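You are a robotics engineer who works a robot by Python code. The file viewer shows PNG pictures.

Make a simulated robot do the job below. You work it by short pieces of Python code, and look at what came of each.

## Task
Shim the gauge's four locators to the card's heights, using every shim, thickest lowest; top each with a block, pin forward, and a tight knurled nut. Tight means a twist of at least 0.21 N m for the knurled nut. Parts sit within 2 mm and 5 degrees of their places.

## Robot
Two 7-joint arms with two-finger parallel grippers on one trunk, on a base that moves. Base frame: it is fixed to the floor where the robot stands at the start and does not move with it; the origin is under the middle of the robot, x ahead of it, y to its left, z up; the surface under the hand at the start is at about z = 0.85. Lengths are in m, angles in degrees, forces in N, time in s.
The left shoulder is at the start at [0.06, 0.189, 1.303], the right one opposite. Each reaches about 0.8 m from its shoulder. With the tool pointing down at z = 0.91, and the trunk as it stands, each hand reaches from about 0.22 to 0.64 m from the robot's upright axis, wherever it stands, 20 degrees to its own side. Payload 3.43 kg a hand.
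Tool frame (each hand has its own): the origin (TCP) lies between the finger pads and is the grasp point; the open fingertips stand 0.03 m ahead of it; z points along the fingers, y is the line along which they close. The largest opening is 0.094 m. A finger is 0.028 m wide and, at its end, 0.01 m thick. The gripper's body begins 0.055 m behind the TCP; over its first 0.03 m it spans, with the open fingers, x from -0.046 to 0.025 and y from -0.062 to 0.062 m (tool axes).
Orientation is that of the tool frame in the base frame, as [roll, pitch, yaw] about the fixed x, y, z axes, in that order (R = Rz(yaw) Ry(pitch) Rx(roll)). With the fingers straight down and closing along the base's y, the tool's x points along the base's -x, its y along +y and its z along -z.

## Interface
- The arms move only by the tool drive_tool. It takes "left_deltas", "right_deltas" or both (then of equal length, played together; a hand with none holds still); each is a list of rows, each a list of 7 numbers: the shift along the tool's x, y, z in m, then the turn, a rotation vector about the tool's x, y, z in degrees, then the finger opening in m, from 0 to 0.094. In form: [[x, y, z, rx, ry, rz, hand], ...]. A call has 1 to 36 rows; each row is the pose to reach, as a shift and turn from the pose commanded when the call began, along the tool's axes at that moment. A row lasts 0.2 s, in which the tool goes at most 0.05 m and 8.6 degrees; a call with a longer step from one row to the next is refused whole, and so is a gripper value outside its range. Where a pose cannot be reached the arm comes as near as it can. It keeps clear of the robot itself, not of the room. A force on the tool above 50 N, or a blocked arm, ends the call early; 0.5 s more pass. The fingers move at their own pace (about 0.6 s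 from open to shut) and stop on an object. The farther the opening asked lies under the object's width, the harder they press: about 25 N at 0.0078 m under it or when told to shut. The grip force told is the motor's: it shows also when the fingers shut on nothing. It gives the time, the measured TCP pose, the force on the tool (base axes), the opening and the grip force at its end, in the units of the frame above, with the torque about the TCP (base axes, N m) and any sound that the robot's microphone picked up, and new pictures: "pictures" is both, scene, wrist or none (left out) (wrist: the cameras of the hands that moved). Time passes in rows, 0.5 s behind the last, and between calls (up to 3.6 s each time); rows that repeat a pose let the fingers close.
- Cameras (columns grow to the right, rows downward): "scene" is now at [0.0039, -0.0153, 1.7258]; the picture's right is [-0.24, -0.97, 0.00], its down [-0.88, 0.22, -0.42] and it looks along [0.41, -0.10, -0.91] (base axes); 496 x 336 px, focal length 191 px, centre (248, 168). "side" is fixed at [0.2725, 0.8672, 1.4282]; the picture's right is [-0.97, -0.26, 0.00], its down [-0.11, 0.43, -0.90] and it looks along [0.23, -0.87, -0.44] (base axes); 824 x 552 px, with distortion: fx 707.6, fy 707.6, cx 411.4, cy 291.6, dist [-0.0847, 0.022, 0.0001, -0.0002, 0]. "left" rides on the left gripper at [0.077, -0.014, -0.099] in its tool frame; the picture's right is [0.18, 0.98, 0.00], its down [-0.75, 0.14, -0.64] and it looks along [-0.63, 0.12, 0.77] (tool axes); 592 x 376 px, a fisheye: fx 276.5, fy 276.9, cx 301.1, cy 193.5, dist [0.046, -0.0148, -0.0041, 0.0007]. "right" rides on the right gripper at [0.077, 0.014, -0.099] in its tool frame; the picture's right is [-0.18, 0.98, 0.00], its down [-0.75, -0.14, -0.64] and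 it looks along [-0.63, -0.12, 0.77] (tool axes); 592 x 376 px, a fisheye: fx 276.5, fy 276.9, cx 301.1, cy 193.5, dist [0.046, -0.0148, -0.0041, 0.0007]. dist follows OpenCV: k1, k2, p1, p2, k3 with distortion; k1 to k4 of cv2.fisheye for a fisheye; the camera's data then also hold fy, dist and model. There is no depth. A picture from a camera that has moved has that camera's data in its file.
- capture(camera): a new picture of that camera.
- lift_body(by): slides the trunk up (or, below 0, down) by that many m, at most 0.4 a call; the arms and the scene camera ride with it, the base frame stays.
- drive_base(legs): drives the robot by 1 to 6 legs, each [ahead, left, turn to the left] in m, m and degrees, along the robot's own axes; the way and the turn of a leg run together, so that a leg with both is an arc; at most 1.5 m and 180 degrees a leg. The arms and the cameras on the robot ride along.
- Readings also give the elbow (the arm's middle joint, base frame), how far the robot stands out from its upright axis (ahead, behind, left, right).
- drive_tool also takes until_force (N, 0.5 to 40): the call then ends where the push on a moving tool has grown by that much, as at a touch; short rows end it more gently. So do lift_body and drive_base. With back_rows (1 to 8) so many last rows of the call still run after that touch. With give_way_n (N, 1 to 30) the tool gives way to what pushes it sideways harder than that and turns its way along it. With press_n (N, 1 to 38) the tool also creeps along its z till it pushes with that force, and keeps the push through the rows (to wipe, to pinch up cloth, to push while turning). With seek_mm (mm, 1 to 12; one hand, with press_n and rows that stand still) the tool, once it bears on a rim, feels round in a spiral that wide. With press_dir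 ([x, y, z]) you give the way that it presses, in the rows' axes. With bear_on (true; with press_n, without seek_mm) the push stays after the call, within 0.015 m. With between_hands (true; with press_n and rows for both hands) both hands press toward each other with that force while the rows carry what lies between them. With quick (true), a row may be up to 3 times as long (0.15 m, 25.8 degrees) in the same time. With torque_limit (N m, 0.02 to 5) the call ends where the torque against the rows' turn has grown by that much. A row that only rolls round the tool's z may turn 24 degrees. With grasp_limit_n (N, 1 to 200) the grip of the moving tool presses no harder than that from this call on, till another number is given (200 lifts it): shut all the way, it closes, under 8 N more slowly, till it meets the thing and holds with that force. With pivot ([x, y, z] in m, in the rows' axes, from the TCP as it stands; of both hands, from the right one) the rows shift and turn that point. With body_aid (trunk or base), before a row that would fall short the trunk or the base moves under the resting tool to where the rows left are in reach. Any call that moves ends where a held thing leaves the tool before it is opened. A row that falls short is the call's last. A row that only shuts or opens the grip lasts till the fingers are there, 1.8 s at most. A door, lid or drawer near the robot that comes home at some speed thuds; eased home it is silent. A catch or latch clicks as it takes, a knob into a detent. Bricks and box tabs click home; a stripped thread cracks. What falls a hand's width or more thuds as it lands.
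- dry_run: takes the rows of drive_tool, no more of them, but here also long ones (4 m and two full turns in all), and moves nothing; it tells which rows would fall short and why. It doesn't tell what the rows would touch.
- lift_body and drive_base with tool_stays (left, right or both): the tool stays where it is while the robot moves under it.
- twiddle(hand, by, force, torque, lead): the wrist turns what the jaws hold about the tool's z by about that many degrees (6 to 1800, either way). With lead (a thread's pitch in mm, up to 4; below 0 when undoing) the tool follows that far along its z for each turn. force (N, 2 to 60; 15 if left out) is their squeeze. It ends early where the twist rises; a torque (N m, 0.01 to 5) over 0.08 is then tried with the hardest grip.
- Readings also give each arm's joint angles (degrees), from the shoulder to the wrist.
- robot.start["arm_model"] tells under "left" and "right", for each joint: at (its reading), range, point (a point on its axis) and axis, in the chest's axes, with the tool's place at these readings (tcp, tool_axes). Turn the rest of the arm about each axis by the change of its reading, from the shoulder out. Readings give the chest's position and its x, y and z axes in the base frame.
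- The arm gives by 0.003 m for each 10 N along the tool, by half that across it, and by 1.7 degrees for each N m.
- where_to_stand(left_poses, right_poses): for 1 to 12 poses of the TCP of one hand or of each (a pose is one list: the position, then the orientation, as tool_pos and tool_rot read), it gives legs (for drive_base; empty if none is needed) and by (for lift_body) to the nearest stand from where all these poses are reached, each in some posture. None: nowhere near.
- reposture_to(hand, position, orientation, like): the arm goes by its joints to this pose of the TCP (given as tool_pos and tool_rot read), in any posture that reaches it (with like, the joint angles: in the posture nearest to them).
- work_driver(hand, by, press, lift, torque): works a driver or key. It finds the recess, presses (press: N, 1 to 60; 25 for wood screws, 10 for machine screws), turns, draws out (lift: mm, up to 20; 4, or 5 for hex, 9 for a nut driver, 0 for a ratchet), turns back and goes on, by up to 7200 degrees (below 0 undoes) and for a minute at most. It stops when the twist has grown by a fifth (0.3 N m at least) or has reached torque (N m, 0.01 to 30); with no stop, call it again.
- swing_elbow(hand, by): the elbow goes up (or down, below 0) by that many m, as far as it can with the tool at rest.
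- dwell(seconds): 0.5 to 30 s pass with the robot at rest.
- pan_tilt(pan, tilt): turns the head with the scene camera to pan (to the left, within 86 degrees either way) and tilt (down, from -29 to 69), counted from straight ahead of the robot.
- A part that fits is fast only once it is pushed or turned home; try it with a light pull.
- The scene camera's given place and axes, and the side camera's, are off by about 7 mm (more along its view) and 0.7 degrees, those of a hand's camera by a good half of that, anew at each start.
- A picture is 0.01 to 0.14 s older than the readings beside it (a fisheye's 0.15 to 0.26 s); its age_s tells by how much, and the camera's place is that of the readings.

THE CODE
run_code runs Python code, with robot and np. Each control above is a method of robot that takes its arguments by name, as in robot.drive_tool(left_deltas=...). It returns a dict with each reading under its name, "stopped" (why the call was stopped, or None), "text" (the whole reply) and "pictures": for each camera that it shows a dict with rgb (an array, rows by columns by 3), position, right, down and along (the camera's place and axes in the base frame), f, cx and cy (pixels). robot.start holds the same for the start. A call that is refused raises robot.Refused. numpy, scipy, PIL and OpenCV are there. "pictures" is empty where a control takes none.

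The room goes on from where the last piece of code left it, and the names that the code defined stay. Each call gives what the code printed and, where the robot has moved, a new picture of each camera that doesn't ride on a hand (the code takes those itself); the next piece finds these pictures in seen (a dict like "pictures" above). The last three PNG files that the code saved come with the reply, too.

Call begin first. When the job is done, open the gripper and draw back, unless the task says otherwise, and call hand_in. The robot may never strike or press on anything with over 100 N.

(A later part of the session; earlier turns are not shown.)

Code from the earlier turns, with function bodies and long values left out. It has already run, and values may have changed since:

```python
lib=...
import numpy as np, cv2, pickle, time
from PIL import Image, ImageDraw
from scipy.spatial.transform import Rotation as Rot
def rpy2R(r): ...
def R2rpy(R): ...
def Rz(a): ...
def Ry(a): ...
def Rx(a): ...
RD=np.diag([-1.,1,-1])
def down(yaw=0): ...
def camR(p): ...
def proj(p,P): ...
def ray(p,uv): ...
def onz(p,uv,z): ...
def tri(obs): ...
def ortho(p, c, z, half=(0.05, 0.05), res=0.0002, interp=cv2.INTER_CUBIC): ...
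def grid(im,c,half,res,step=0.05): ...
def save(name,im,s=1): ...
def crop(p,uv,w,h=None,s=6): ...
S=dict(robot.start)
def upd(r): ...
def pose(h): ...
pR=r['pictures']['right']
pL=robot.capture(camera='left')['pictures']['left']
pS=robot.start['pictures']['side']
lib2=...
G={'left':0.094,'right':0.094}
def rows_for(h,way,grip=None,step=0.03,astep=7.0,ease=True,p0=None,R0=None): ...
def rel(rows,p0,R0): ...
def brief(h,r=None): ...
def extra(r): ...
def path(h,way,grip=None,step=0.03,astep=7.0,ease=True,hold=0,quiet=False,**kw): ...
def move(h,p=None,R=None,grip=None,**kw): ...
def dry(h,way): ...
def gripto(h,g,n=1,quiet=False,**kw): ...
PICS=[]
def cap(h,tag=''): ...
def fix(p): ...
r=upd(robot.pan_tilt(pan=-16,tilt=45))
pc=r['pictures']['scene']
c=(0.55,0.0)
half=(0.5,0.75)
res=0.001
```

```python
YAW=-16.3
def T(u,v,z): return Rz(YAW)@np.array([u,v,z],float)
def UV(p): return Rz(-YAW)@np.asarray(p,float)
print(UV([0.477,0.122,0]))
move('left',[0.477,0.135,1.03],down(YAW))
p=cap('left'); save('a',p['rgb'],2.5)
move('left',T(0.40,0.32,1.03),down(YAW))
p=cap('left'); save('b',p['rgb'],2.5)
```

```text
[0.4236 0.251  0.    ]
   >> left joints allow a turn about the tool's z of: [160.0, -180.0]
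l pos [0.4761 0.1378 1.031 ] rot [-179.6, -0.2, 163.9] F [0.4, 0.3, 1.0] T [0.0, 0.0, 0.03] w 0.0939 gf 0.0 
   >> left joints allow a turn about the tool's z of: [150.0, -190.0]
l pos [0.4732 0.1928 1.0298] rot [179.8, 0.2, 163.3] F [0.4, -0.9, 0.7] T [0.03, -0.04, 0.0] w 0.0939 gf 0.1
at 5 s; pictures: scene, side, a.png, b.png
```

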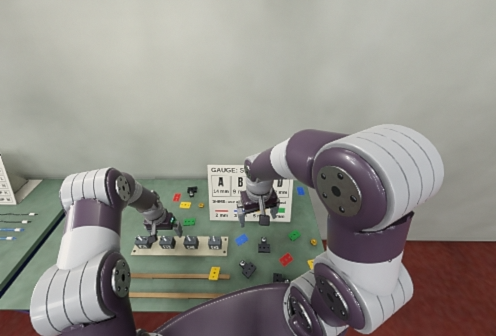

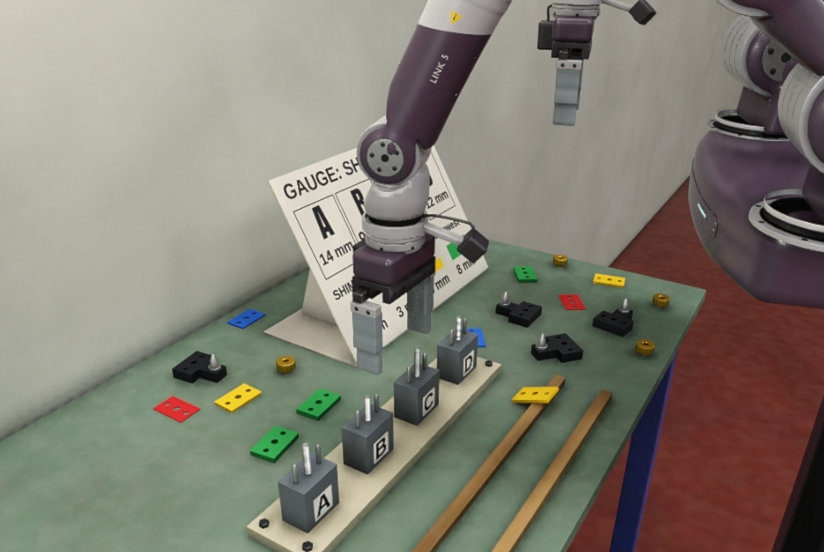

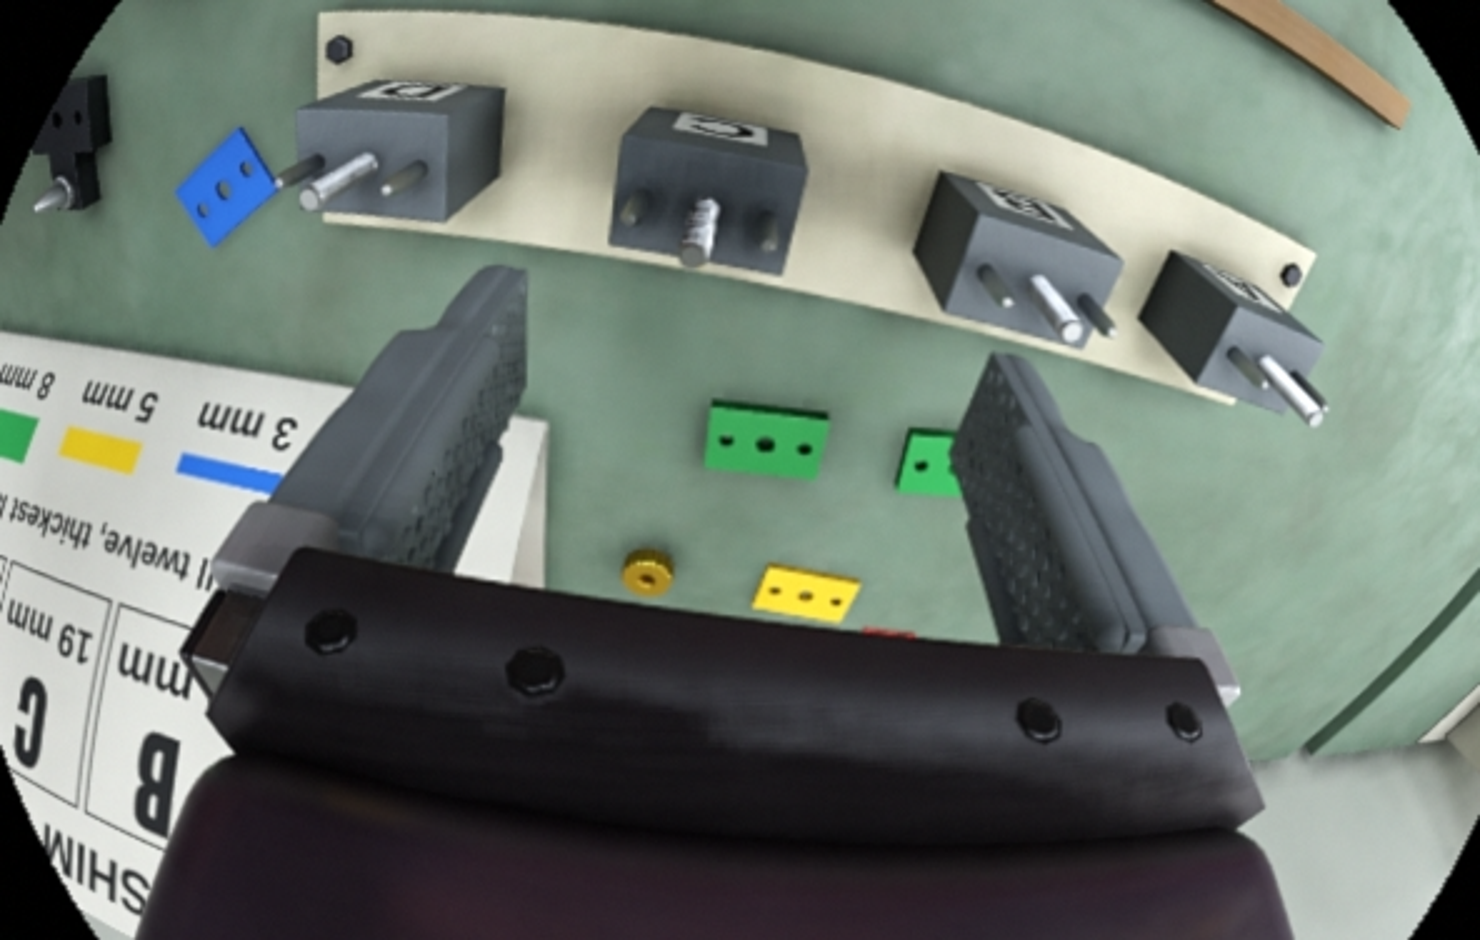

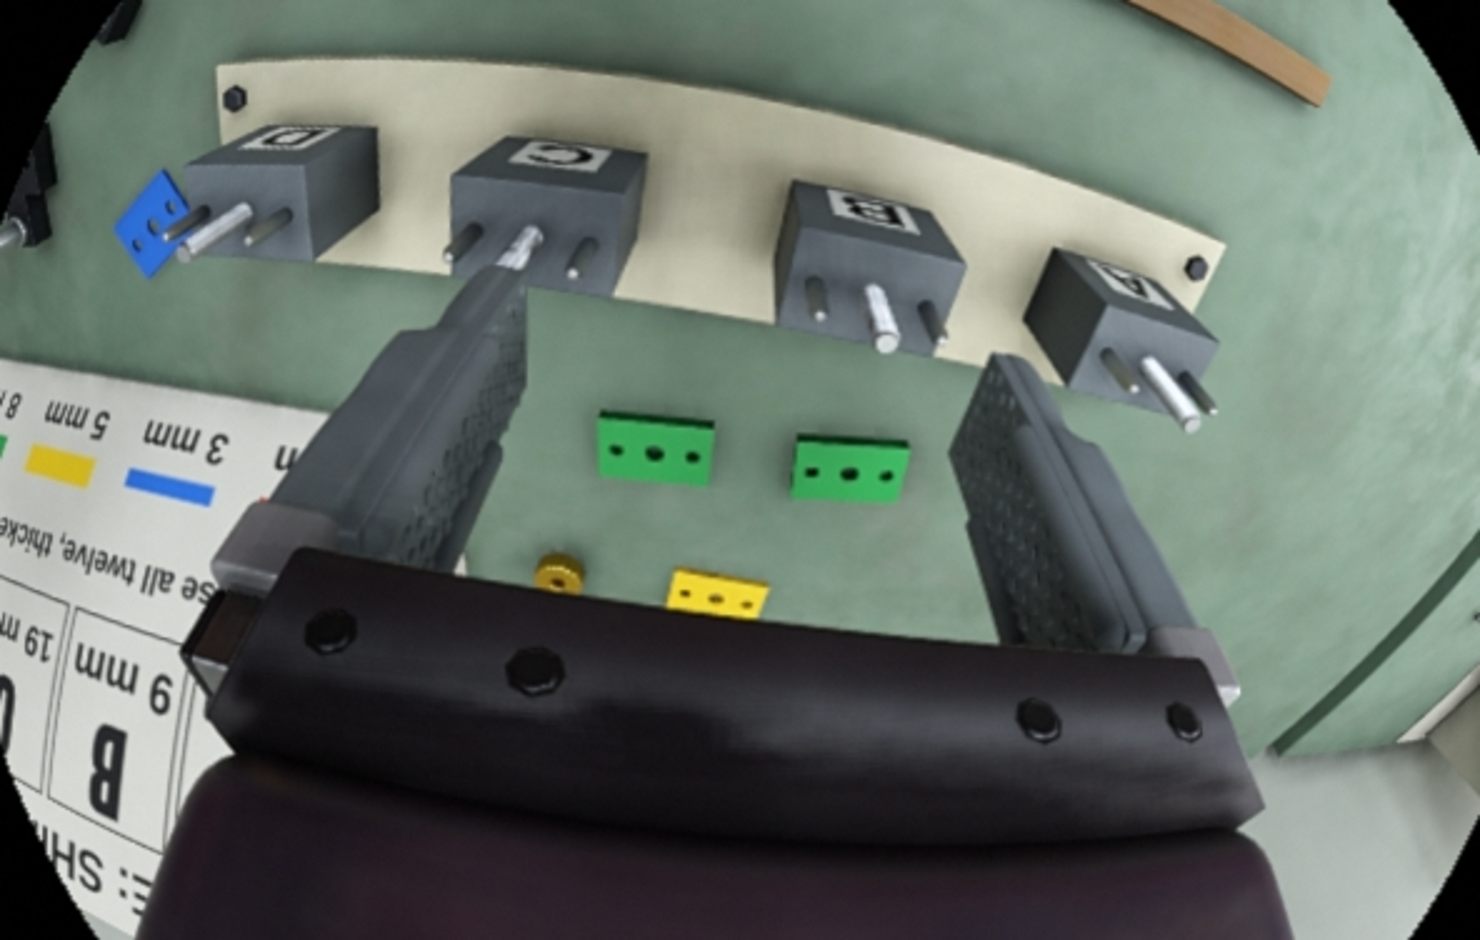

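```python
for i in range(2):
    r=upd(robot.dwell(seconds=0.5)); brief('left'); brief('right')
print(r['text'])
CAL={'left':[],'right':[]}
def view(h,p,R,tag='',**kw):
    r=move(h,p,R,quiet=True,**kw); a=np.array(S[h+'_tool_pos'])
    upd(robot.dwell(seconds=0.5)); q=cap(h,tag)
    print('aim',np.array(p),'err0',(a-p)*1000,'err',(q['tp']-p)*1000,'rot',Rot.from_matrix(q['tR']@R.T).as_rotvec(degrees=True).round(2))
    return q
for (u,v,z,yaw,pit,rol) in [(0.45,0.25,1.02,0,0,0),(0.45,0.20,1.08,-35,0,0),(0.42,0.14,1.03,0,0,0),(0.46,0.16,1.03,40,0,0),(0.44,0.22,1.12,10,15,0),(0.47,0.33,1.02,-50,0,0),(0.50,0.37,1.02,-90,0,0),(0.48,0.33,1.05,0,0,15),(0.48,0.30,1.03,0,-12,-10)]:
    R=Rz(YAW+yaw)@Ry(pit)@Rx(rol)@RD
    CAL['left'].append(view('left',T(u,v,z),R,'cal'))
ims=[q['rgb'] for q in CAL['left']]
save('a',np.vstack([np.hstack(ims[i:i+3]) for i in (0,3,6)]))
```

```text
l pos [0.4736 0.193  1.0299] rot [179.7, 0.2, 163.3] F [0.4, -0.2, 0.0] T [0.0, -0.01, 0.01] w 0.0939 gf 0.1 
r pos [ 0.3204 -0.1414  1.2346] rot [-180.0, 0.0, -179.9] F [-0.8, 0.4, -0.4] T [-0.01, 0.01, -0.02] w 0.0941 gf 0.0 
l pos [0.4736 0.193  1.0299] rot [179.7, 0.2, 163.3] F [0.1, -0.1, 0.2] T [-0.01, -0.04, 0.0] w 0.0939 gf 0.1 
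r pos [ 0.3203 -0.1415  1.2346] rot [-180.0, 0.0, -179.9] F [-0.8, -0.6, 0.7] T [-0.02, 0.01, 0.0] w 0.0941 gf 0.1 
time_s: 6.0
left_tool_pos: [0.4736, 0.193, 1.0299]
left_tool_rot: [179.7, 0.2, 163.3]
left_ft_force: [0.1, -0.1, 0.2]
left_mean force: [-0.19, 0.41, -0.24]
left_torque: [-0.01, -0.04, 0.0]
left_gripper_width: 0.0939
left_grasp_force: 0.1
left_joint angles: [0.5, 40.0, 23.8, 89.8, -0.5, 26.0, -16.7]
left_elbow: [0.3194, 0.19, 1.4633]
right_tool_pos: [0.3203, -0.1415, 1.2346]
right_tool_rot: [-180.0, 0.0, -179.9]
right_ft_force: [-0.8, -0.6, 0.7]
right_mean force: [0.13, -0.14, 0.2]
right_torque: [-0.02, 0.01, 0.0]
right_gripper_width: 0.0941
right_grasp_force: 0.1
right_joint angles: [-10.3, -2.9, 11.9, 127.2, 0.0, 43.8, 10.3]
right_elbow: [0.1115, -0.1797, 1.613]
trunk travel left (down, up): [-0.875, 0.115]
robot x, y, heading: [-0.0037, -0.0003, -0.1]
stands out: [0.522, 0.23, 0.257, 0.265]
chest position: [0.0014, -0.0009, 1.3024]
chest axes: [[1.0, 0.0, -0.0014], [0.0, 1.0, -0.0001], [0.0014, 0.0001, 1.0]]
head pan, tilt: [-16.0, 45.1]
   >> left joints allow a turn about the tool's z of: [160.0, -170.0]
aim [0.5021 0.1137 1.02  ] err0 [-1.5791 -0.1513  0.6   ] err [-1.6791  0.2487  0.6   ] rot [-0.12 -0.07  0.3 ]
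   >> left joints allow a turn about the tool's z of: [130.0, -200.0]
aim [0.488  0.0657 1.08  ] err0 [ 0.7543 -0.961  -1.4   ] err [ 0.8543 -0.761  -1.7   ] rot [ 0.14 -0.02  0.1 ]
   >> left joints allow a turn about the tool's z of: [180.0, -160.0]
aim [0.4424 0.0165 1.03  ] err0 [1.2884 1.4073 1.1   ] err [1.4884 1.4073 1.1   ] rot [ 0.37  0.2  -0.4 ]
   >> left joints allow a turn about the tool's z of: [210.0, -120.0]
aim [0.4864 0.0245 1.03  ] err0 [-0.4171  0.0378 -0.7   ] err [-0.4171 -0.1622 -0.6   ] rot [-0.18 -0.08  0.1 ]
   >> left hand out of reach, approached as far as the arm can: row 6 (row 6: joint 6 at its end (1 is at the shoulder); short by 0.012 m and 3.0 degrees) | left joints allow a turn about the tool's z of: [180.0, -160.0]
aim [0.4841 0.0877 1.12  ] err0 [ -0.461   -9.4638 -17.4   ] err [ -0.561   -9.5638 -17.7   ] rot [ 0.12 -2.71  5.33]
   >> left joints allow a turn about the tool's z of: [100.0, -230.0]
aim [0.5437 0.1848 1.02  ] err0 [ 0.9715 -1.2224 -0.6   ] err [ 0.8715 -1.4224 -0.4   ] rot [ 0.13 -0.05 -0.  ]
   >> left joints allow a turn about the tool's z of: [60.0, -280.0]
aim [0.5837 0.2148 1.02  ] err0 [-1.0493  1.7054  0.3   ] err [-1.0493  1.4054  0.5   ] rot [-0.33  0.3  -0.  ]
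   >> left joints allow a turn about the tool's z of: [180.0, -160.0]
aim [0.5533 0.182  1.05  ] err0 [ 0.3734  0.9843 -1.5   ] err [ 0.1734  0.8843 -1.3   ] rot [ 0.2  -0.37  0.1 ]
   >> left joints allow a turn about the tool's z of: [130.0, -220.0]
aim [0.5449 0.1532 1.03  ] err0 [-1.0066 -1.8216  1.6   ] err [-0.1066 -2.3216  2.    ] rot [ 0.15  0.16 -0.08]
at 30 s; pictures: scene, side, a.png
```

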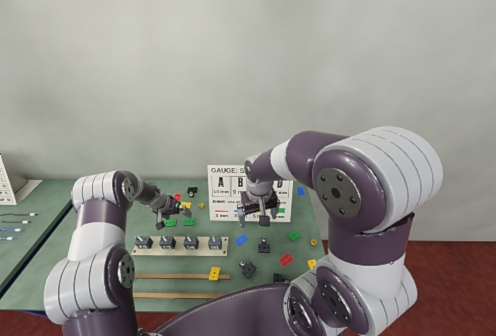

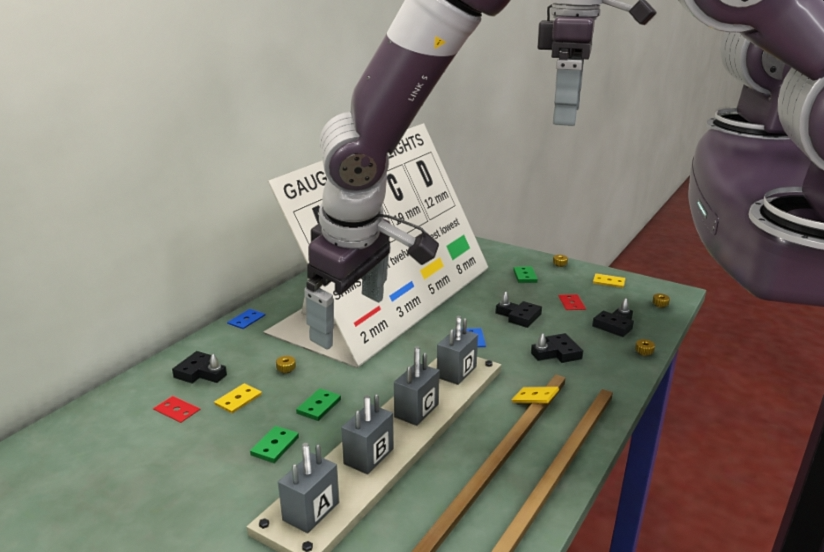

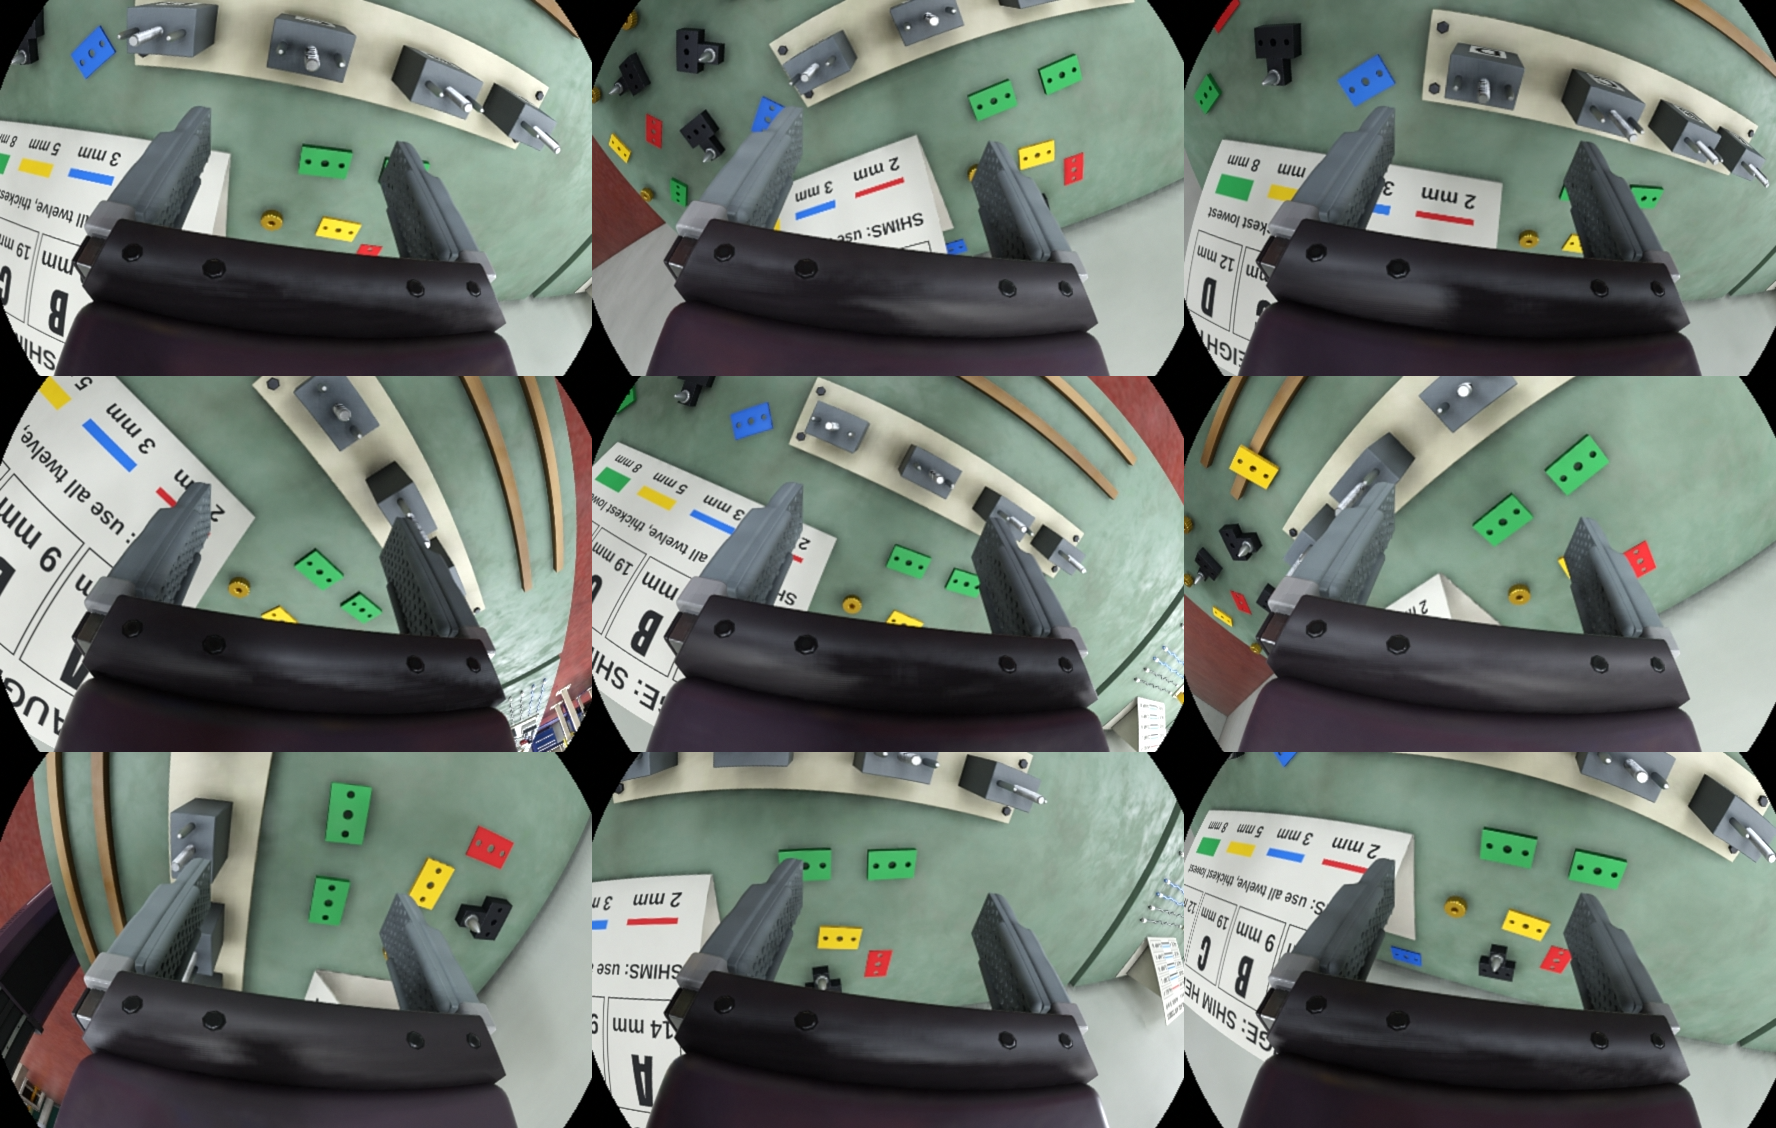

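```python
lib3=r'''
def mkmask(h):
    m=np.full((376,592),255,np.uint8)
    poly=np.array([(130,940),(190,760),(175,650),(210,550),(270,480),(390,325),(430,315),(485,255),(535,262),(538,400),(510,460),(468,570),(985,635),(940,455),(985,345),(1030,350),(1075,425),(1110,440),(1185,620),(1220,625),(1275,800),(1300,900),(1310,940)])/2.5
    if h=='right':
        poly=np.array([(185,752),(215,620),(228,520),(270,480),(325,365),(352,345),(385,290),(420,290),(452,370),(432,480),(425,505),(780,465),(760,300),(760,228),(795,228),(830,275),(865,280),(925,410),(975,420),(990,470),(975,590),(1005,650),(1030,752)])/2.
    cv2.fillPoly(m,[poly.astype(np.int32)],0)
    yy,xx=np.mgrid[:376,:592]; m[np.hypot(xx-301.1,yy-193.5)>292]=0
    m[:2]=0;m[-2:]=0;m[:,:2]=0;m[:,-2:]=0
    return cv2.erode(m,np.ones((3,3),np.uint8))
MASK={h:mkmask(h) for h in('left','right')}
def patch(p,X,e1,e2,n,res):
    a=(np.arange(n)-(n-1)/2)*res
    Gd=X+a[:,None,None]*e1+a[None,:,None]*e2
    uv=proj(p,Gd).astype(np.float32)
    if 'f32' not in p: p['f32']=p['rgb'].astype(np.float32)
    return cv2.remap(p['f32'],uv[...,0],uv[...,1],cv2.INTER_CUBIC), cv2.remap(MASK[p['h']],uv[...,0],uv[...,1],cv2.INTER_NEAREST)
def subpk(c):
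    i,j=np.unravel_index(np.argmax(c),c.shape)
    if i in(0,c.shape[0]-1) or j in(0,c.shape[1]-1): return None
    g=np.array([c[i+1,j]-c[i-1,j],c[i,j+1]-c[i,j-1]])/2
    x=(c[i+1,j+1]+c[i-1,j-1]-c[i+1,j-1]-c[i-1,j+1])/4
    H=np.array([[c[i+1,j]+c[i-1,j]-2*c[i,j],x],[x,c[i,j+1]+c[i,j-1]-2*c[i,j]]])
    try: d=-np.linalg.solve(H,g)
    except: return None
    if np.abs(d).max()>1.5: return None
    return i+d[0],j+d[1],c[i,j]
def track(pt,views,srch=0.008,thr=0.9,n=33,res=0.0005):
    X,e1,e2=pt['X'],pt['e1'],pt['e2']; ref=pt['ref']; res=pt.get('res',res)
    nn=np.cross(e1,e2); d=ray(ref,pt['uv']); Xr=ref['position']+d*((X-ref['position'])@nn)/(d@nn)
    A,m=patch(ref,Xr,e1,e2,n,res); obs={ref['id']:pt['uv']}
    k=int(srch/res)
    for v in views:
        if v is ref: continue
        dd=X-v['position']; dist=np.linalg.norm(dd)
        if abs(dd@nn)/dist<0.45 or dist>0.48: continue
        B,m=patch(v,X,e1,e2,n+2*k,res)
        if m[k:-k,k:-k].min()==0: continue
        pk=subpk(cv2.matchTemplate(B,A,cv2.TM_CCOEFF_NORMED))
        if pk is None or pk[2]<thr: continue
        obs[v['id']]=proj(v,X+(pk[0]-k)*res*e1+(pk[1]-k)*res*e2)
    pt['obs']=obs
def seeds(views,O,e1,e2,ha,hb,ok=lambda X:True,res=0.0005,mind=0.012,q=0.03,old=[]):
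    out=[]
    for v in views:
        r0=0.001; n=int(2*max(ha,hb)/r0)
        A,m=patch(v,O,e1,e2,n,r0)
        a=(np.arange(n)-(n-1)/2)*r0
        Gd=O+a[:,None,None]*e1+a[None,:,None]*e2
        dd=Gd-v['position']; dist=np.linalg.norm(dd,axis=-1)
        m=cv2.erode(m,np.ones((25,25),np.uint8)); m[(np.abs(a)>ha)]=0; m[:,np.abs(a)>hb]=0
        m[(dist>0.36)|(np.abs(dd@np.cross(e1,e2))/dist<0.6)]=0
        g=cv2.cvtColor(A,cv2.COLOR_RGB2GRAY)
        e=cv2.cornerMinEigenVal(g,9,ksize=3); e[m==0]=0
        mx=(e==cv2.dilate(e,np.ones((9,9))))&(e>q*1000)
        for i,j in sorted(zip(*np.nonzero(mx)),key=lambda t:-e[t]):
            X=Gd[i,j]
            if not ok(X): continue
            if any(np.linalg.norm(X-o['X'])<mind for o in out+old): continue
            out.append(dict(X=X.copy(),e1=e1,e2=e2,ref=v,uv=proj(v,X),res=res))
    return out
NOM={}
def nominal(views):
    ts=[v['tR'].T@(v['pos0']-v['tp']) for v in views]; Rs=Rot.from_matrix([v['tR'].T@v['R0'] for v in views])
    return np.mean(ts,0),Rs.mean().as_matrix(),np.std(ts,0)
EXT={}
def setcam(p,tp,tR,ext=None):
    t,R=ext or EXT[p['h']]
    p['position']=tp+tR@t; Rc=tR@R; p['right'],p['down'],p['along']=Rc.T
    p['etp'],p['etR']=tp,tR
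def BA(views,pts,hands,sp=0.0007,sr=0.15,spx=0.25,fixpts=False,fixext=False,verbose=True):
    from scipy.sparse import lil_matrix
    pts=[p for p in pts if len(p['obs'])>=(1 if fixpts else 2)]
    idx={v['id']:i for i,v in enumerate(views)}; nv=len(views); npt=len(pts); nh=len(hands)
    ob=[[ (j,p['obs'][v['id']]) for j,p in enumerate(pts) if v['id'] in p['obs']] for v in views]
    J=[np.array([o[0] for o in b],int) for b in ob]; U=[np.array([o[1] for o in b]).reshape(-1,2) for b in ob]
    X0=np.array([p['X'] for p in pts]); E0={h:EXT[h] for h in hands}
    def unpack(x):
        E={h:(E0[h][0]+x[6*i:6*i+3]*1e-3,Rot.from_rotvec(x[6*i+3:6*i+6],degrees=True).as_matrix()@E0[h][1]) for i,h in enumerate(hands)}
        V=x[6*nh:6*nh+6*nv].reshape(nv,6); X=X0+x[6*nh+6*nv:].reshape(-1,3)*1e-3
        return E,V,X
    def f(x):
        E,V,X=unpack(x); r=[]
        for i,v in enumerate(views):
            setcam(v,v['tp']+V[i,:3]*1e-3,Rot.from_rotvec(V[i,3:],degrees=True).as_matrix()@v['tR'],E[v['h']])
            e=((proj(v,X[J[i]])-U[i])/spx).ravel()
            r.append(np.sign(e)*np.sqrt(2*np.log1p(e*e/2)))
        r.append((V/np.array([sp*1e3]*3+[sr]*3)).ravel())
        r.append(x[:6*nh]/(1e-3 if fixext else 10))
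        r.append(x[6*nh+6*nv:]/(1e-3 if fixpts else 200))
        return np.concatenate(r)
    n=6*nh+6*nv+3*npt; x=np.zeros(n)
    m=len(f(x)); Sp=lil_matrix((m,n),dtype=int); k=0
    for i,v in enumerate(views):
        hi=hands.index(v['h'])
        for j in J[i]:
            Sp[k:k+2,6*hi:6*hi+6]=1; Sp[k:k+2,6*nh+6*i:6*nh+6*i+6]=1; Sp[k:k+2,6*nh+6*nv+3*j:6*nh+6*nv+3*j+3]=1; k+=2
    for i in list(range(6*nh,6*nh+6*nv))+list(range(6*nh))+list(range(6*nh+6*nv,n)): Sp[k,i]=1; k+=1
    from scipy.optimize._numdiff import approx_derivative,group_columns
    Sp=Sp.tocsr(); gr=group_columns(Sp); lam=1e-3; r=f(x)
    for it in range(60):
        Jm=approx_derivative(f,x,method='2-point',abs_step=1e-4,sparsity=(Sp,gr),f0=r)
        H=(Jm.T@Jm).toarray(); g=Jm.T@r
        for t in range(12):
            dx=-np.linalg.solve(H+lam*np.eye(n),g); r2=f(x+dx)
            if r2@r2<r@r: break
            lam*=10
        else: break
        gain=r@r-r2@r2; x=x+dx; r=r2; lam=max(lam/10,1e-6)
        if gain<1e-2: break
    f(x); E,V,X=unpack(x)
    for h in hands: EXT[h]=E[h]
    for p,xx in zip(pts,X): p['X']=xx
    if verbose:
        sd=np.sqrt(np.diag(np.linalg.inv(H))[:6*nh])
        print('it',it,'pts',npt,'ext change',x[:6*nh],'sd',sd)
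        for i,v in enumerate(views):
            e=np.linalg.norm(proj(v,X[J[i]])-U[i],axis=1); print(v['id'],v['h'][0],len(e),'med px %.2f'%(np.median(e) if len(e) else 0),V[i].round(2))
'''
open('lib3.py','w').write(lib3); exec(lib3)
VL=[p for p in PICS if p['h']=='left']
t,R,sd=nominal(VL); print(t,R,sd); NOM['left']=(t,R); EXT['left']=(t,R)
for v in VL: setcam(v,v['tp'],v['tR'])
eu,ev,ez=T(1,0,0),T(0,1,0),np.array([0,0,1.])
# card plane guess
b=UV([0.580,0.008,0.852]); tp=UV([0.715,-0.03,1.118]); print(b,tp)
ec=T(tp[0]-b[0],0,tp[2]-b[2]); ec/=np.linalg.norm(ec); Oc=T(b[0],-0.03,b[2])+ec*0.13
ims=[]
for v in VL[:6]:
    A,m=patch(v,Oc,-ec,-ev,450,0.001); A[m==0]=0; ims.append(np.clip(A,0,255).astype(np.uint8))
save('a',np.vstack([np.hstack(ims[:3]),np.hstack(ims[3:])]))
```

```text
[ 0.0776 -0.0146 -0.0991] [[ 0.1838 -0.754  -0.6307]
 [ 0.983   0.1407  0.1182]
 [-0.0004 -0.6416  0.767 ]] [0.0009 0.0006 0.0008]
[0.5544 0.1705 0.852 ] [0.6947 0.1719 1.118 ]
at 30 s; pictures: a.png
```

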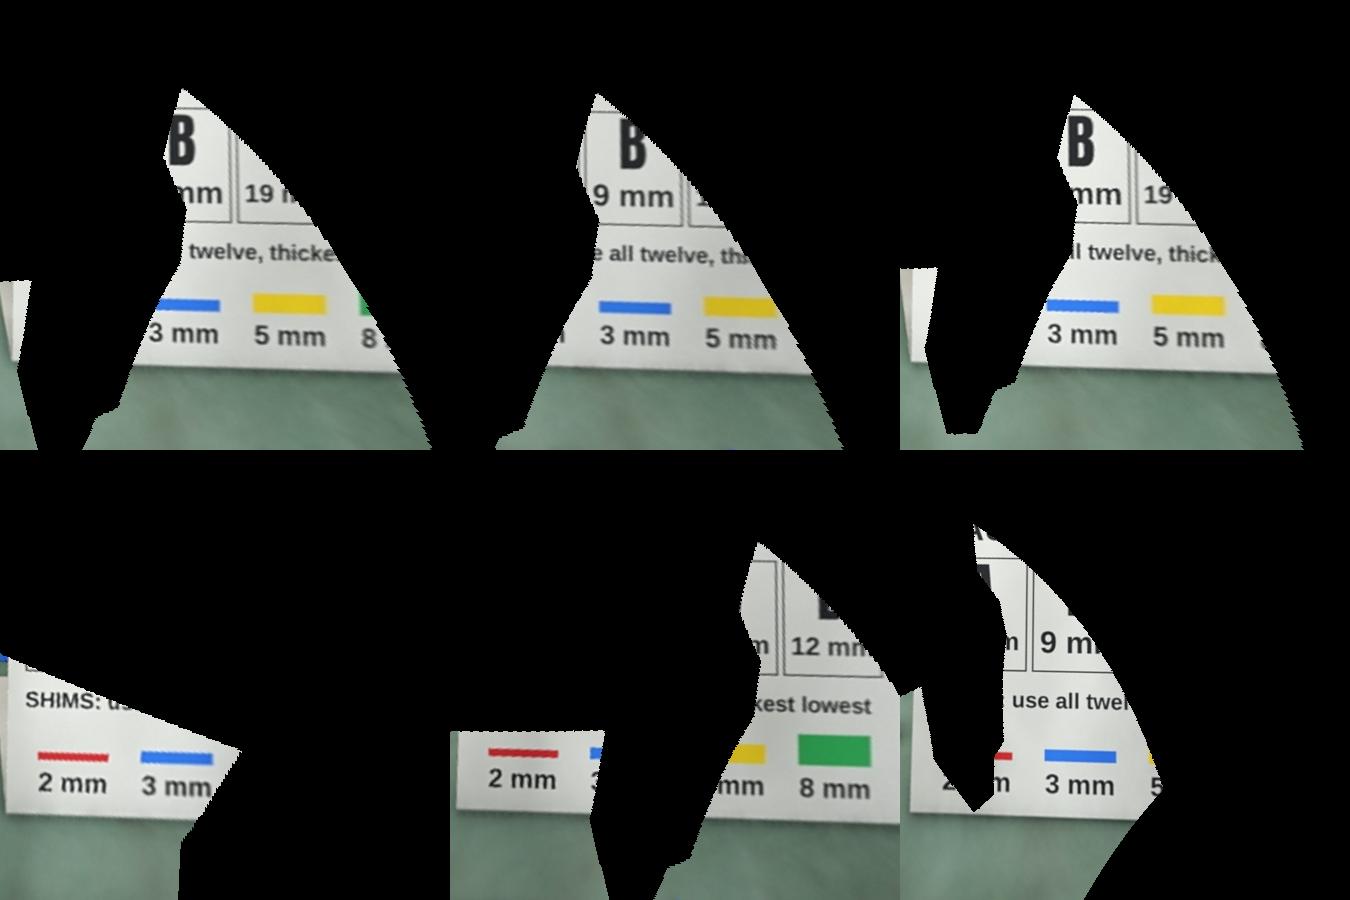

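```python
def oktab(X):
    u,v,z=UV(X)
    if 0.33<u<0.50 and 0.04<v<0.62: return False
    if u>0.53 and -0.27<v<0.21: return False
    return 0.2<u<0.84 and -0.38<v<0.7
def addseeds(views,old):
    a=seeds(views,Oc,-ec,-ev,0.12,0.2,q=0.15,old=old)
    b=seeds(views,T(0.5,0.1,0.854),eu,ev,0.35,0.5,ok=oktab,q=0.03,old=old)
    return a+b
PTS=addseeds(VL,[]); print(len(PTS))
for p in PTS: track(p,VL)
print(np.bincount([len(p['obs']) for p in PTS]))
t0=time.time(); BA(VL,PTS,['left']); print(time.time()-t0)
PTS=[p for p in PTS if len(p['obs'])>=2]
for p in PTS: track(p,VL,srch=0.002,thr=0.92)
BA(VL,PTS,['left'])
for v in VL: print(v['id'],'cam given - est',(v['pos0']-v['position'])*1000,' given-reading', (v['pos0']-v['tp']-v['tR']@NOM['left'][0])*1000, Rot.from_matrix(v['R0']@(v['tR']@NOM['left'][1]).T).as_rotvec(degrees=True).round(2))
```

```text
83
[ 0 12 23 13  6  9  7  9  1  2  1]
it 51 pts 71 ext change [-6.3776  1.8781  2.2909  0.4834 -0.2681 -0.2873] sd [0.8812 0.8386 1.8566 0.1464 0.121  0.1918]
0 l 26 med px 0.04 [ 0.56 -0.45 -1.25  0.15  0.01  0.  ]
1 l 32 med px 0.06 [ 0.48 -0.13  0.46 -0.11 -0.01  0.12]
2 l 28 med px 0.06 [-0.06  0.09 -0.04  0.02  0.08 -0.05]
3 l 42 med px 0.06 [ 0.77  0.09  0.01 -0.03 -0.13 -0.09]
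4 l 20 med px 0.03 [-0.96 -0.07 -0.02 -0.    0.09  0.07]
5 l 28 med px 0.04 [ 0.57  0.16 -0.25  0.   -0.02 -0.03]
6 l 30 med px 0.06 [-0.65 -0.27  0.09 -0.02  0.03  0.04]
7 l 14 med px 0.11 [-0.67 -0.15  0.61 -0.05 -0.02 -0.08]
8 l 16 med px 0.05 [ 0.18 -0.05 -0.37 -0.01  0.04  0.08]
9 l 17 med px 0.07 [-0.22  0.05  0.42  0.02 -0.02 -0.02]
10 l 42 med px 0.04 [ 0.    0.72  0.32 -0.04  0.01 -0.03]
3.0704104900360107
it 14 pts 67 ext change [-0.0925  0.0183  0.0068 -0.0258  0.017   0.0441] sd [0.8482 0.8263 1.8483 0.145  0.1166 0.189 ]
0 l 28 med px 0.05 [ 0.56 -0.43 -1.25  0.14  0.01  0.01]
1 l 31 med px 0.05 [ 0.49 -0.14  0.47 -0.12 -0.02  0.13]
2 l 27 med px 0.06 [-0.    0.1  -0.09  0.01  0.08 -0.06]
3 l 44 med px 0.07 [ 0.84  0.14  0.01 -0.03 -0.1  -0.1 ]
4 l 21 med px 0.05 [-0.95 -0.   -0.03 -0.01  0.1   0.05]
5 l 28 med px 0.03 [ 0.49  0.1  -0.23  0.02 -0.03 -0.03]
6 l 29 med px 0.06 [-0.62 -0.27  0.12 -0.02  0.02  0.03]
7 l 10 med px 0.12 [-0.74 -0.16  0.61 -0.05 -0.03 -0.05]
8 l 14 med px 0.05 [ 0.15 -0.01 -0.48 -0.01  0.01  0.04]
9 l 27 med px 0.06 [-0.2  -0.01  0.54  0.03 -0.02 -0.  ]
10 l 48 med px 0.05 [-0.01  0.68  0.34 -0.04  0.01 -0.02]
0 cam given - est [-6.5177  0.0431  4.1917]  given-reading [ 0.7984 -0.6249  0.6408] [ 0.16 -0.01  0.01]
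1 cam given - est [-5.52   -0.2032  2.0694]  given-reading [ 1.6711 -0.347   0.2341] [-0.07 -0.02  0.17]
2 cam given - est [-7.1373  0.2849  2.294 ]  given-reading [-0.2452  0.4672  0.0211] [ 0.08 -0.01 -0.01]
3 cam given - est [-5.8294  3.9932  2.0103]  given-reading [ 0.4648  0.4341 -0.3987] [ 0.   -0.03 -0.1 ]
4 cam given - est [-7.8495 -0.2572  1.3183]  given-reading [-1.9075 -0.333  -0.9161] [-0.01  0.07 -0.  ]
5 cam given - est [-5.3228 -4.2465  1.3468]  given-reading [ 0.2395  0.1964 -1.2396] [-0.03 -0.09 -0.11]
6 cam given - est [-5.8217 -1.6575  3.4034]  given-reading [-0.535  -0.1032 -0.0711] [-0.06  0.04  0.07]
7 cam given - est [-4.1159  6.2448  2.8658]  given-reading [-0.512   1.0501  1.1013] [ 0.03 -0.09 -0.05]
8 cam given - est [-0.2661  6.3785  1.8562]  given-reading [-0.1563 -0.3623 -0.8954] [-0.01  0.04  0.09]
9 cam given - est [-6.449  -1.8956  1.6705]  given-reading [ 0.2204 -1.4165  0.4935] [-0.05 -0.06 -0.03]
10 cam given - est [-6.8385  1.229   1.4327]  given-reading [0.1816 1.4618 0.5558] [-0.03  0.07 -0.08]
at 30 s; pictures: none, as the robot has not moved
```

```python
lib4=r'''
CMD={h:pose(h) for h in('left','right')}
def resync(h=None):
    for k in ([h] if h else ['left','right']): CMD[k]=pose(k)
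def blend(a,b,t):
    return a[0]+(b[0]-a[0])*t, a[1]@Rot.from_rotvec(Rot.from_matrix(a[1].T@b[1]).as_rotvec()*t).as_matrix()
def extra(r,allow=False):
    out=[]
    for l in r['text'].split('\n'):
        k=l.split(':')[0]
        if k in robot.start or 'mean force' in k or ('joints allow' in k and not allow): continue
        out.append(l)
    if out: print('   >>',' | '.join(out))
def path(h,way,grip=None,step=0.03,astep=7.0,ease=True,hold=0,quiet=False,gain=0.25,**kw):
    p0,R0=CMD[h]
    rows=rows_for(h,way,grip,step,astep,ease,p0,R0); rows+= [rows[-1]]*hold
    while rows:
        ch,rows=rows[:36],rows[36:]
        r=upd(robot.drive_tool(**{h+'_deltas':rel(ch,p0,R0)},**kw))
        G[h]=ch[-1][2]; p0,R0=ch[-1][0],ch[-1][1]
        extra(r)
        r['short']='out of reach' in r['text']
        if r['stopped'] or r['short']: break
    m=pose(h)
    if r['stopped'] or r['short'] or 'press_n' in kw or 'give_way_n' in kw or 'pivot' in kw or np.linalg.norm(m[0]-p0)>0.006: CMD[h]=m
    else: CMD[h]=blend((p0,R0),m,gain)
    if not quiet or r['stopped'] or r['short']: brief(h,r)
    return r
def dry(h,way):
    p0,R0=CMD[h]
    r=robot.dry_run(**{h+'_deltas':rel([(np.array(w[0],float),w[1],G[h]) for w in way],p0,R0)})
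    print(r['text']); return r
def fix(p):
    h=p['h']
    if h not in NOM: return p
    if 'rtp' not in p:
        p['rtp'],p['rtR']=p['tp'],p['tR']
        t,R=NOM[h]; R2=p['R0']@R.T; p2=p['pos0']-R2@t
        p['tp'],p['tR']=blend((p['rtp'],p['rtR']),(p2,R2),0.5)
    setcam(p,p['tp'],p['tR']); return p
def view(h,p,R,tag='',**kw):
    r=move(h,p,R,quiet=True,hold=1,**kw)
    upd(robot.dwell(seconds=0.5)); q=cap(h,tag); q['aim']=(np.array(p),R)
    print(q['id'],'aim',np.array(p),'err',((q['tp']-p)*1000).round(1),'rot',Rot.from_matrix(q['tR']@R.T).as_rotvec(degrees=True).round(2))
    return q
def sheet(name,ims,nc=3,s=1):
    ims=[i['rgb'] if isinstance(i,dict) else i for i in ims]
    H=max(i.shape[0] for i in ims); W=max(i.shape[1] for i in ims)
    ims=[np.pad(i,((0,H-i.shape[0]),(0,W-i.shape[1]),(0,0))) for i in ims]
    nc=min(nc,len(ims))
    while len(ims)%nc: ims.append(np.zeros_like(ims[0]))
    save(name,np.vstack([np.hstack(ims[i:i+nc]) for i in range(0,len(ims),nc)]),s)
'''
open('lib4.py','w').write(lib4); exec(lib4)
def nomcam(sg):
    a=np.array([-0.6307,0.1182*sg,0.767]); a/=np.linalg.norm(a); r_=np.cross([0,0,1.],a); r_=-r_/np.linalg.norm(r_)
    return np.array([r_,np.cross(a,r_),a]).T
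print(nomcam(1))
NOM['left']=(np.array([0.0773,-0.0144,-0.0990]),nomcam(1)); NOM['right']=(np.array([0.0773,0.0144,-0.0990]),nomcam(-1))
EXT['right']=NOM['right']
for v in VL: fix(v)
VL.append(view('left',T(0.46,0.45,1.03),down(YAW)))
VR=[]
for (u,v,z,yaw,pit,rol) in [(0.40,-0.05,1.10,0,0,0),(0.40,-0.0,1.03,0,0,0),(0.44,-0.10,1.02,-30,0,0),(0.40,-0.15,1.02,35,0,0),(0.36,-0.15,1.0,90,0,0),(0.34,-0.12,1.0,0,0,0),(0.34,-0.2,1.03,-80,0,0),(0.42,-0.25,1.05,0,-15,-12),(0.45,-0.34,1.06,30,-20,0)]:
    R=Rz(YAW+yaw)@Ry(pit)@Rx(rol)@RD
    VR.append(view('right',T(u,v,z),R,'cal'))
sheet('a',VR)
```

```text
[[ 0.1842 -0.7539 -0.6307]
 [ 0.9829  0.1413  0.1182]
 [-0.     -0.6417  0.767 ]]
11 aim [0.5678 0.3028 1.03  ] err [ 0.1 -0.4 -0.4] rot [-0.38 -0.01 -0.05]
12 aim [ 0.3699 -0.1603  1.1   ] err [-3.3 -0.9  0.9] rot [-0.01  0.35 -0.2 ]
13 aim [ 0.3839 -0.1123  1.03  ] err [-0.7 -1.2  0.9] rot [ 0.07 -0.04 -0.21]
14 aim [ 0.3942 -0.2195  1.02  ] err [ 0.6 -0.3  0.9] rot [-0.13 -0.14  0.07]
15 aim [ 0.3418 -0.2562  1.02  ] err [ 0.1 -0.8 -0.3] rot [-0.02  0.19 -0.16]
16 aim [ 0.3034 -0.245   1.    ] err [ 1.1 -0.7 -0.1] rot [ 0.    0.32 -0.03]
17 aim [ 0.2927 -0.2106  1.    ] err [ 1.1 -0.4 -0.1] rot [-0.26  0.15  0.  ]
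18 aim [ 0.2702 -0.2874  1.03  ] err [-0.5  0.5  1.3] rot [ 0.26 -0.21  0.12]
19 aim [ 0.333  -0.3578  1.05  ] err [ 0.4 -1.4 -1. ] rot [-0.03 -0.01  0.11]
20 aim [ 0.3365 -0.4526  1.06  ] err [ 1.  -1.2 -0.7] rot [ 0.23 -0.1  -0.03]
at 61 s; pictures: scene, side, a.png
```

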